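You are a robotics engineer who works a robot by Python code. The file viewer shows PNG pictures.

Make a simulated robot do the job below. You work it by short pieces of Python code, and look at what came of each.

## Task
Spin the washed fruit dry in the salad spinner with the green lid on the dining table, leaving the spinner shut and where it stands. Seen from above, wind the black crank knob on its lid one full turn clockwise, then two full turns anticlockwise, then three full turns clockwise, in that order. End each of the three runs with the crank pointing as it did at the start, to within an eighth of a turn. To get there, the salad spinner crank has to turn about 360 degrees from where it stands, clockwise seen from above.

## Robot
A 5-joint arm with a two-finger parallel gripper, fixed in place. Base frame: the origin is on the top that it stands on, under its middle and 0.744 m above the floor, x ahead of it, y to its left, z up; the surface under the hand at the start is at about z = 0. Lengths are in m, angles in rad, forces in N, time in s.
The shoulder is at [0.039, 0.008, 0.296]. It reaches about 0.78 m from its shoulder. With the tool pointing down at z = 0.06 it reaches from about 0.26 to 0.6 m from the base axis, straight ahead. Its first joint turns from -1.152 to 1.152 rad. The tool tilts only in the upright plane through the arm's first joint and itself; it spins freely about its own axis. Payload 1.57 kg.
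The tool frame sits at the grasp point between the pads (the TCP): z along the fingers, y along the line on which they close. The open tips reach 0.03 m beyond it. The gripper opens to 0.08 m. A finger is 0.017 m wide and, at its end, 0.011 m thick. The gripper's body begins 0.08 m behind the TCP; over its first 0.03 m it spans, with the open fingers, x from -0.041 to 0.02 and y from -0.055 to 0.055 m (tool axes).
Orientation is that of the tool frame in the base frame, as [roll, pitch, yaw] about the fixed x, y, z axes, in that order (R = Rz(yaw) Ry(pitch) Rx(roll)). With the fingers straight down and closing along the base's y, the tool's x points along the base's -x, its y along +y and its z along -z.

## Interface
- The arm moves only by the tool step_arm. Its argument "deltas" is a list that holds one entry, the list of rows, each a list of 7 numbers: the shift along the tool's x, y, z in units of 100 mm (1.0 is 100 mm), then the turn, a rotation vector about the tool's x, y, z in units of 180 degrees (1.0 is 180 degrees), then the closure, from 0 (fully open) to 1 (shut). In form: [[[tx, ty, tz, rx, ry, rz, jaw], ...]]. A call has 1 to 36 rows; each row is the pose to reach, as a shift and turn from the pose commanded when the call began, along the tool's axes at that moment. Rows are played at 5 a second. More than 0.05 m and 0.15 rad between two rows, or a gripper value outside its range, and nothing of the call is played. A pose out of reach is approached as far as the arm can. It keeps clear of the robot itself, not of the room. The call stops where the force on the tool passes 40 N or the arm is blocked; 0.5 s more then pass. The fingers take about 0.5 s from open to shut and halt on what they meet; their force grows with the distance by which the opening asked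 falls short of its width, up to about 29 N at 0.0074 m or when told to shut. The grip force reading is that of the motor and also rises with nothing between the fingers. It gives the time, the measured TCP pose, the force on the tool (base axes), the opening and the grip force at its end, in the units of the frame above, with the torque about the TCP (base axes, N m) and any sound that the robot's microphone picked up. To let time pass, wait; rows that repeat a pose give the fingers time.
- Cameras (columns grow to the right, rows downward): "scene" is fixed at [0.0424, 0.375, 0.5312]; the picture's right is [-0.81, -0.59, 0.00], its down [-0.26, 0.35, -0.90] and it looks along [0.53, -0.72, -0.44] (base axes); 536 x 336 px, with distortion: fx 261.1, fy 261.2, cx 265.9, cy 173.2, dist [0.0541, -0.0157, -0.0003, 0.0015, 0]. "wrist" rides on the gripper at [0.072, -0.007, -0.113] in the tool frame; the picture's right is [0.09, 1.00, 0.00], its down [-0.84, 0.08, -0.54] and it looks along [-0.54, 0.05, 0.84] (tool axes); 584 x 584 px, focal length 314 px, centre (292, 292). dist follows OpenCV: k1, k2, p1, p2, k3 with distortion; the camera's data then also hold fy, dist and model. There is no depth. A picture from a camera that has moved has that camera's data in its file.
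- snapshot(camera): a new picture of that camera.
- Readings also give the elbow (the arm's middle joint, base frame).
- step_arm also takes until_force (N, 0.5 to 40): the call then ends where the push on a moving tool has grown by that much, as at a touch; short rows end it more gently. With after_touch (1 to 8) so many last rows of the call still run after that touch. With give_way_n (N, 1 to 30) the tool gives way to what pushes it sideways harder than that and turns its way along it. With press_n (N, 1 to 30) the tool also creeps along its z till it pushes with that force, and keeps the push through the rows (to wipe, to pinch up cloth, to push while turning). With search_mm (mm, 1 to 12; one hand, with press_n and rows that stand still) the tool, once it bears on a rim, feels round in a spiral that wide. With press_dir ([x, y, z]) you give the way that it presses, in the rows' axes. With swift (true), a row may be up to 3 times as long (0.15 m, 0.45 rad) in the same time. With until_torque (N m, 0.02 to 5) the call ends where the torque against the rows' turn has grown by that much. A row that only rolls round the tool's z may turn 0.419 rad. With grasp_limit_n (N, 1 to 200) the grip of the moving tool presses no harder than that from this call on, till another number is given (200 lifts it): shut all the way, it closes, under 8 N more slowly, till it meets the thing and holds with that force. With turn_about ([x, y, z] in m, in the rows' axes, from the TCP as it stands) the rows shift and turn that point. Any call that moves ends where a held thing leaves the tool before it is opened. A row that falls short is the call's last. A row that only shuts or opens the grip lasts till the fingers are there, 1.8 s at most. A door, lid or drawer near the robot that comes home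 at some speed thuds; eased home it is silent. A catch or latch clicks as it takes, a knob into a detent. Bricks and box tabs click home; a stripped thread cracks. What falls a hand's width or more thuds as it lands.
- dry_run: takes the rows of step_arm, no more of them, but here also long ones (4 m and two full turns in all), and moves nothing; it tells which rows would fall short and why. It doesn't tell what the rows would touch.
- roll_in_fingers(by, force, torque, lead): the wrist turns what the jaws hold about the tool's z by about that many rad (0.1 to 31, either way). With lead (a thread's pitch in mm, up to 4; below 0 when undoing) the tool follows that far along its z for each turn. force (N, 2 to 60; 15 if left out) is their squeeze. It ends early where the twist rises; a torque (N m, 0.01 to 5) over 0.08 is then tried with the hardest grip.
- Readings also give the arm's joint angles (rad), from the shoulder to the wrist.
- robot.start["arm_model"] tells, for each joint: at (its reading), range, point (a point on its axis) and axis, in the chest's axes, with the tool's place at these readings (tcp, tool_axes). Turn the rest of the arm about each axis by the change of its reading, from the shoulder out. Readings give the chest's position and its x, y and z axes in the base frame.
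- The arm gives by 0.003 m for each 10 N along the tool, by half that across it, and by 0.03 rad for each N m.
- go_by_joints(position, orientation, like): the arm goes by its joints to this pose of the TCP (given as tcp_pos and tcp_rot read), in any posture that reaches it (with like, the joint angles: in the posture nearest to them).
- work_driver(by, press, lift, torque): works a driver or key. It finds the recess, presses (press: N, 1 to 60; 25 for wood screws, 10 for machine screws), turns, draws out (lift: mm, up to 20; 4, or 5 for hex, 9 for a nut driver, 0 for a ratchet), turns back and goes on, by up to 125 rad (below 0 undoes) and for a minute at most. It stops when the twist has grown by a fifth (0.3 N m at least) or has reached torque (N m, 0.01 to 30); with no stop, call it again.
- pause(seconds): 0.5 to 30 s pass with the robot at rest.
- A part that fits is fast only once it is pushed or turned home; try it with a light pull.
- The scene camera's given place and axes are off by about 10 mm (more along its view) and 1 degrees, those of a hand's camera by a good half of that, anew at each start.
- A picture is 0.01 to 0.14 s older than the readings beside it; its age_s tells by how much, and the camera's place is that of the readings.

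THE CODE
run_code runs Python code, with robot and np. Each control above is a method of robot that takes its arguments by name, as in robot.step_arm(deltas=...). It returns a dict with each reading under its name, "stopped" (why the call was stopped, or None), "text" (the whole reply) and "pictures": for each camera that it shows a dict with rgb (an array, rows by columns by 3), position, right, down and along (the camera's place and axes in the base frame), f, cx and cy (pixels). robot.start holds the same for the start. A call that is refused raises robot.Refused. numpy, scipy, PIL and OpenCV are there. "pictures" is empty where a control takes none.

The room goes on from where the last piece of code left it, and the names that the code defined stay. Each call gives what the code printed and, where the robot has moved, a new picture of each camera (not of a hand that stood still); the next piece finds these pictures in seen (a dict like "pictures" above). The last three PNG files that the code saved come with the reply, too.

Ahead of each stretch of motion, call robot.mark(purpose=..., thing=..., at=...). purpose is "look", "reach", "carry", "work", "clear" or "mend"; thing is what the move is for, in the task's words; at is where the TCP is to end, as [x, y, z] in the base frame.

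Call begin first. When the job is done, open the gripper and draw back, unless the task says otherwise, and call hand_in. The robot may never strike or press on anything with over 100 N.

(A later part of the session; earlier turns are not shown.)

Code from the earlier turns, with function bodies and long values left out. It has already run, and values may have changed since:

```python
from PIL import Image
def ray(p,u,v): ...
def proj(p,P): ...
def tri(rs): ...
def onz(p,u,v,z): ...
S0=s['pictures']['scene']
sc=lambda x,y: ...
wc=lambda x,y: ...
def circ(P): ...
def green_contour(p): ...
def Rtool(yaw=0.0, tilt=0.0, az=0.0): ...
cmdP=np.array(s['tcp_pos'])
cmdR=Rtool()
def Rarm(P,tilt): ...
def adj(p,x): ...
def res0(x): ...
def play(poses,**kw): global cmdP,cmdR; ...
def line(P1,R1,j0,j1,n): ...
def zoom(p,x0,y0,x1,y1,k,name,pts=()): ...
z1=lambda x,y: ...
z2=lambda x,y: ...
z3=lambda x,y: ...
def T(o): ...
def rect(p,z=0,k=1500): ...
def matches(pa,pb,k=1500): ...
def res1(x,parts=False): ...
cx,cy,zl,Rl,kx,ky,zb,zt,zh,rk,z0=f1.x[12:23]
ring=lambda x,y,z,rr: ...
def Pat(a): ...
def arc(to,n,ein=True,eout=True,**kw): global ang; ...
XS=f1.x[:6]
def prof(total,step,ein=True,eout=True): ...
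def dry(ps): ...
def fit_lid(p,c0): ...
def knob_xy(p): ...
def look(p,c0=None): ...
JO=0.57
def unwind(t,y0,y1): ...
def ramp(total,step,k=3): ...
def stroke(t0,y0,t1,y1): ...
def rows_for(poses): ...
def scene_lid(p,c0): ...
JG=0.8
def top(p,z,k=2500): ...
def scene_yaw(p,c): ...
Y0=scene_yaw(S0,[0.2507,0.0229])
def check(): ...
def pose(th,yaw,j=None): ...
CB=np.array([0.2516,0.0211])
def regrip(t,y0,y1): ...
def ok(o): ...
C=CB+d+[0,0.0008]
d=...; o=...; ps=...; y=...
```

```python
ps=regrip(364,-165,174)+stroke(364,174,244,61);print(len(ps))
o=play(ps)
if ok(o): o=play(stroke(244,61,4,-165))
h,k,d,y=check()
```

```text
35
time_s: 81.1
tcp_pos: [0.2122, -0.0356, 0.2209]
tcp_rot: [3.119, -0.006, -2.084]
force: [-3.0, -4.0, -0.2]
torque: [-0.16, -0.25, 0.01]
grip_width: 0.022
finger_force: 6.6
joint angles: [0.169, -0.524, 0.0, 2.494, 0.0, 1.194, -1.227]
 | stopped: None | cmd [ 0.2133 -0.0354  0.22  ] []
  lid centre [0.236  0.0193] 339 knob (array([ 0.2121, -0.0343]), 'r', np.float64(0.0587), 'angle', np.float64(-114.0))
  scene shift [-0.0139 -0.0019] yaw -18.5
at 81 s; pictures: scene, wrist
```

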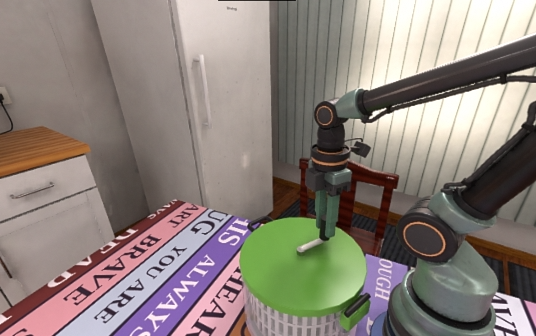

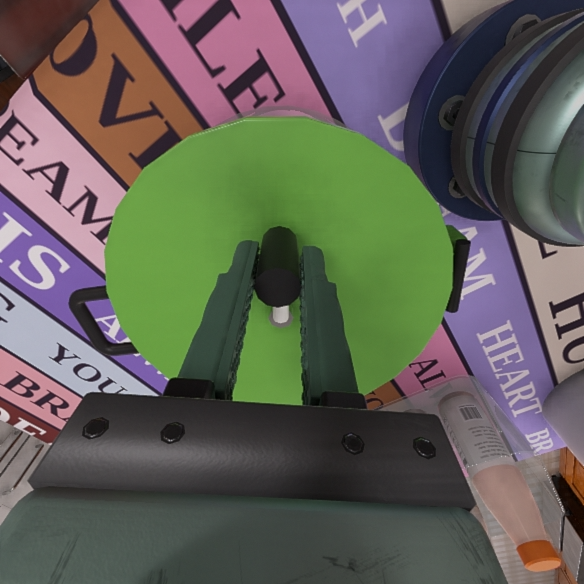

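```python
r=0.0596;C=C+[-0.0003,0]
o=play(stroke(244,61,4,-165))
h,k,d,y=check()
```

```text
time_s: 87.5
tcp_pos: [0.2964, 0.0208, 0.2198]
tcp_rot: [-3.14, 0.005, 0.257]
force: [-3.7, 0.1, 0.9]
torque: [0.01, 0.05, -0.01]
grip_width: 0.022
finger_force: 2.8
joint angles: [-0.07, -0.171, 0.0, 2.224, 0.0, 1.094, 2.955]
 | stopped: None | cmd [0.2981 0.022  0.22  ] []
  lid centre [0.2356 0.0204] 344 knob (array([0.2947, 0.0225]), 'r', np.float64(0.0591), 'angle', np.float64(2.1))
  scene shift [-0.0143 -0.0009] yaw -19.125
at 87 s; pictures: scene, wrist
```

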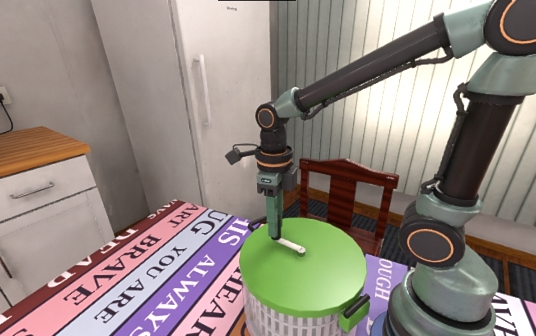

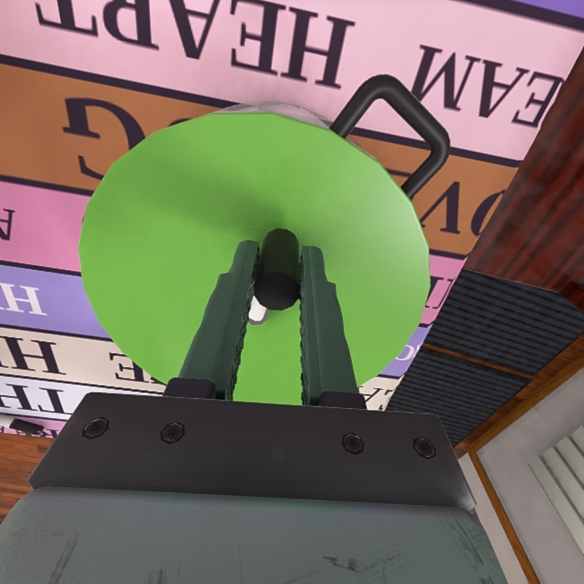

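```python
C=CB+d;r=0.0591;TM=0.10
o=play(regrip(2,-165,174))
ps=stroke(2,174,-279.5,-96);t=dry(ps);print(len(ps),t)
if ok(o) and 'every row' in t: o=play(ps)
h,k,d,y=check()
```

```text
time_s: 93.5
tcp_pos: [0.2951, 0.0211, 0.2212]
tcp_rot: [3.141, 0.001, -0.108]
force: [0.5, 0.5, 0.4]
torque: [-0.01, -0.02, 0.03]
grip_width: 0.0218
finger_force: 5.5
joint angles: [-0.073, -0.18, 0.0, 2.231, 0.0, 1.093, -2.96]
 | stopped: None | cmd [0.2964 0.0223 0.22  ] []
35 every row is in reach
time_s: 100.8
tcp_pos: [0.2466, 0.0769, 0.2198]
tcp_rot: [-3.139, -0.001, 1.459]
force: [1.1, 0.0, 0.8]
torque: [-0.02, -0.03, 0.02]
grip_width: 0.0221
finger_force: 2.2
joint angles: [-0.304, -0.339, 0.0, 2.365, 0.0, 1.117, 1.984]
 | stopped: None | cmd [0.2471 0.0785 0.22  ] []
  lid centre [0.2344 0.0235] 360 knob None
  scene shift [-0.0147  0.0013] yaw -19.875
at 101 s; pictures: scene, wrist
```

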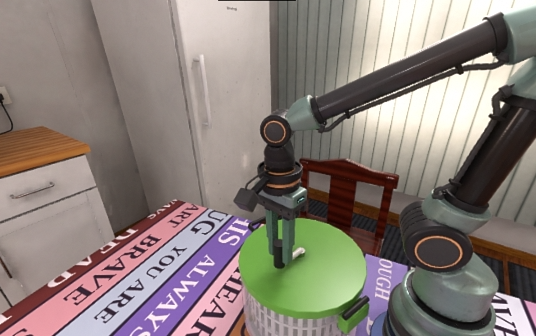

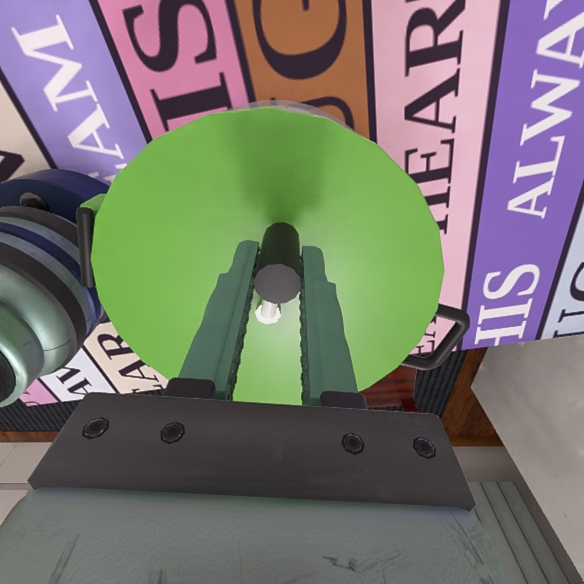

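```python
P=cmdP+[0,0,0.11]
robot.mark(purpose='clear',thing='black crank knob',at=P.tolist())
o=play([(cmdP,cmdR,0.5)]+line(P,cmdR,0.5,0,6),grasp_limit_n=200)
Wf=robot.snapshot(camera='wrist')['pictures']['wrist'];Sf=robot.snapshot(camera='scene')['pictures']['scene']
c=scene_lid(Sf,C);print(c-[0.2507,0.0229],scene_yaw(Sf,c)-Y0)
Image.fromarray(np.hstack([top(adj(S0,XS),zl),top(adj(Sf,XS),zl)])).save('b.png')
```

```text
time_s: 102.8
tcp_pos: [0.2455, 0.0773, 0.3299]
tcp_rot: [-3.137, 0.0, 1.459]
force: [-0.1, -0.1, 0.4]
torque: [0.05, -0.01, 0.04]
grip_width: 0.0797
finger_force: 0.1
joint angles: [-0.305, -0.426, 0.0, 2.058, 0.0, 1.513, 1.986]
 | stopped: None | cmd [0.2471 0.0785 0.33  ] []
[-0.0147  0.0012] -19.875
at 103 s; pictures: scene, wrist, b.png
```

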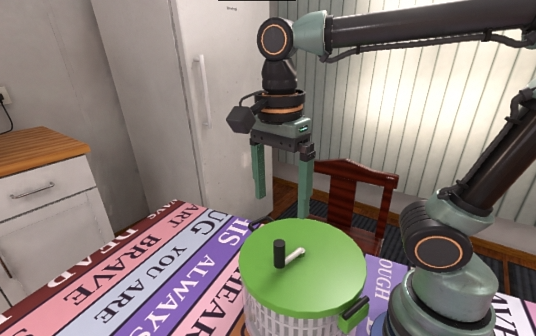

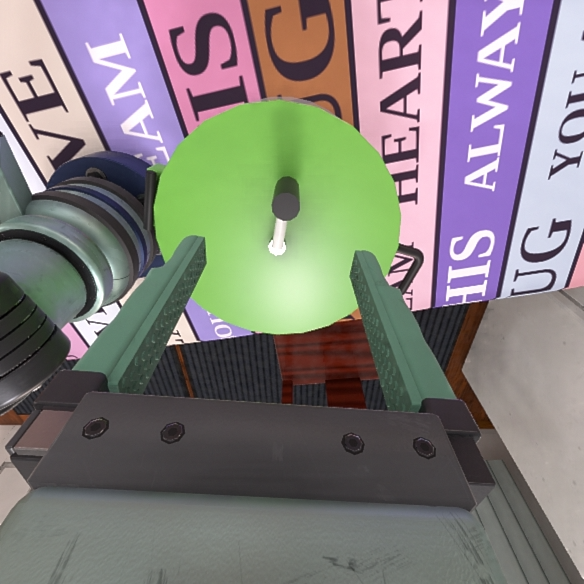

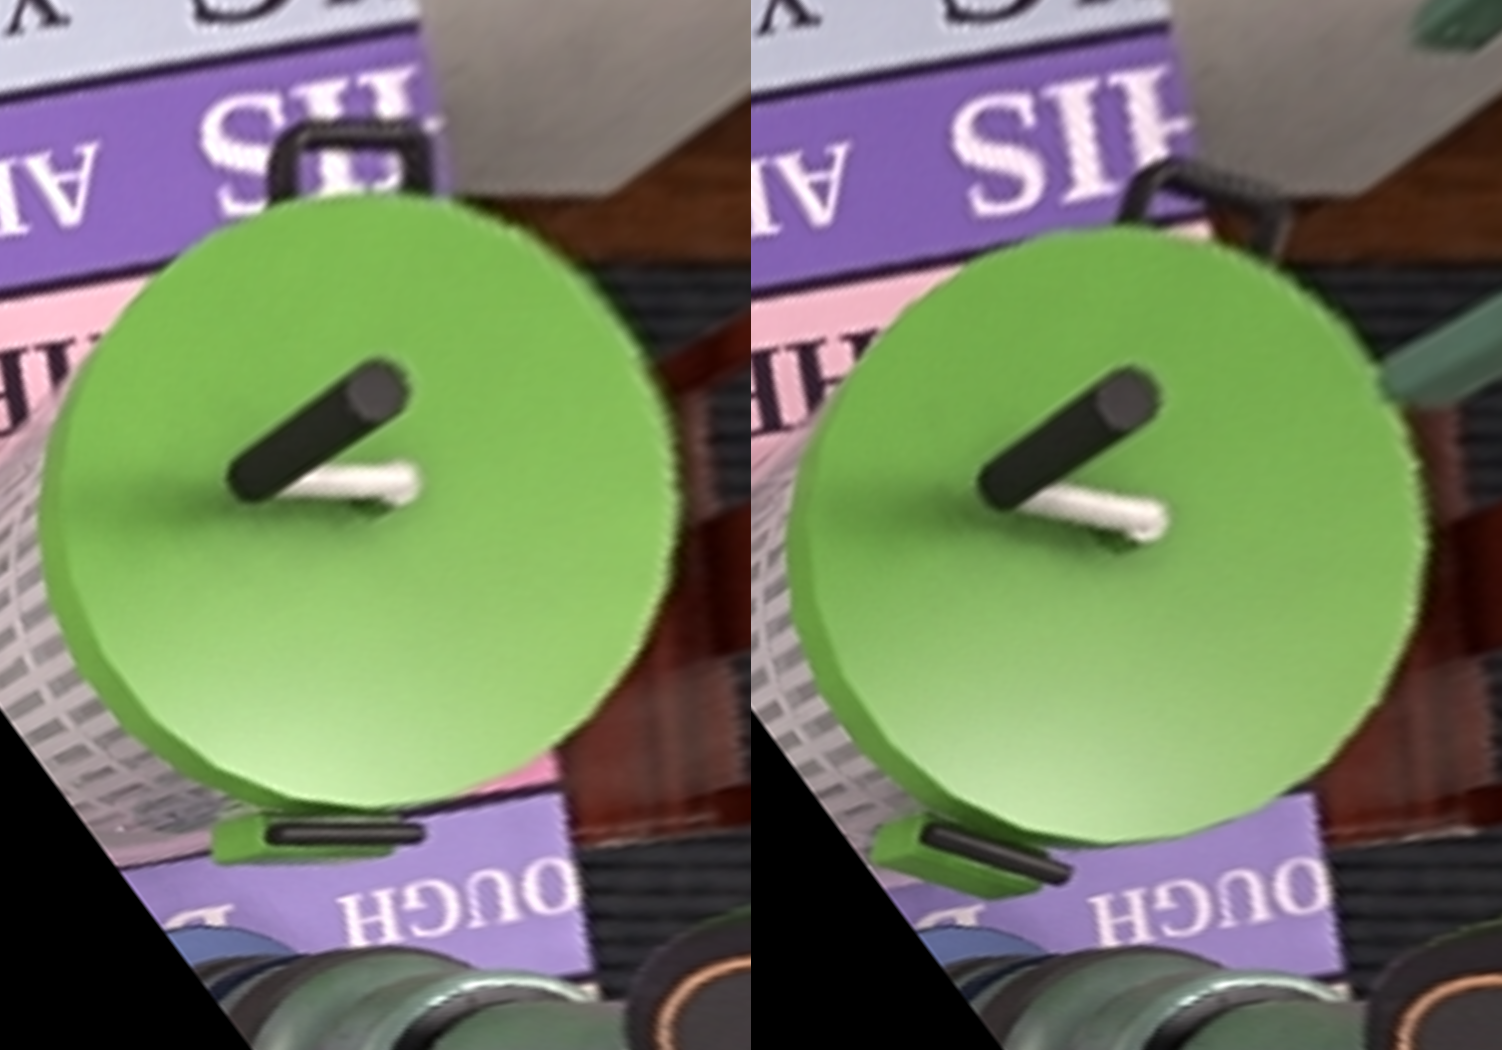

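Request:
hand_in()

```text
Handed in.
```

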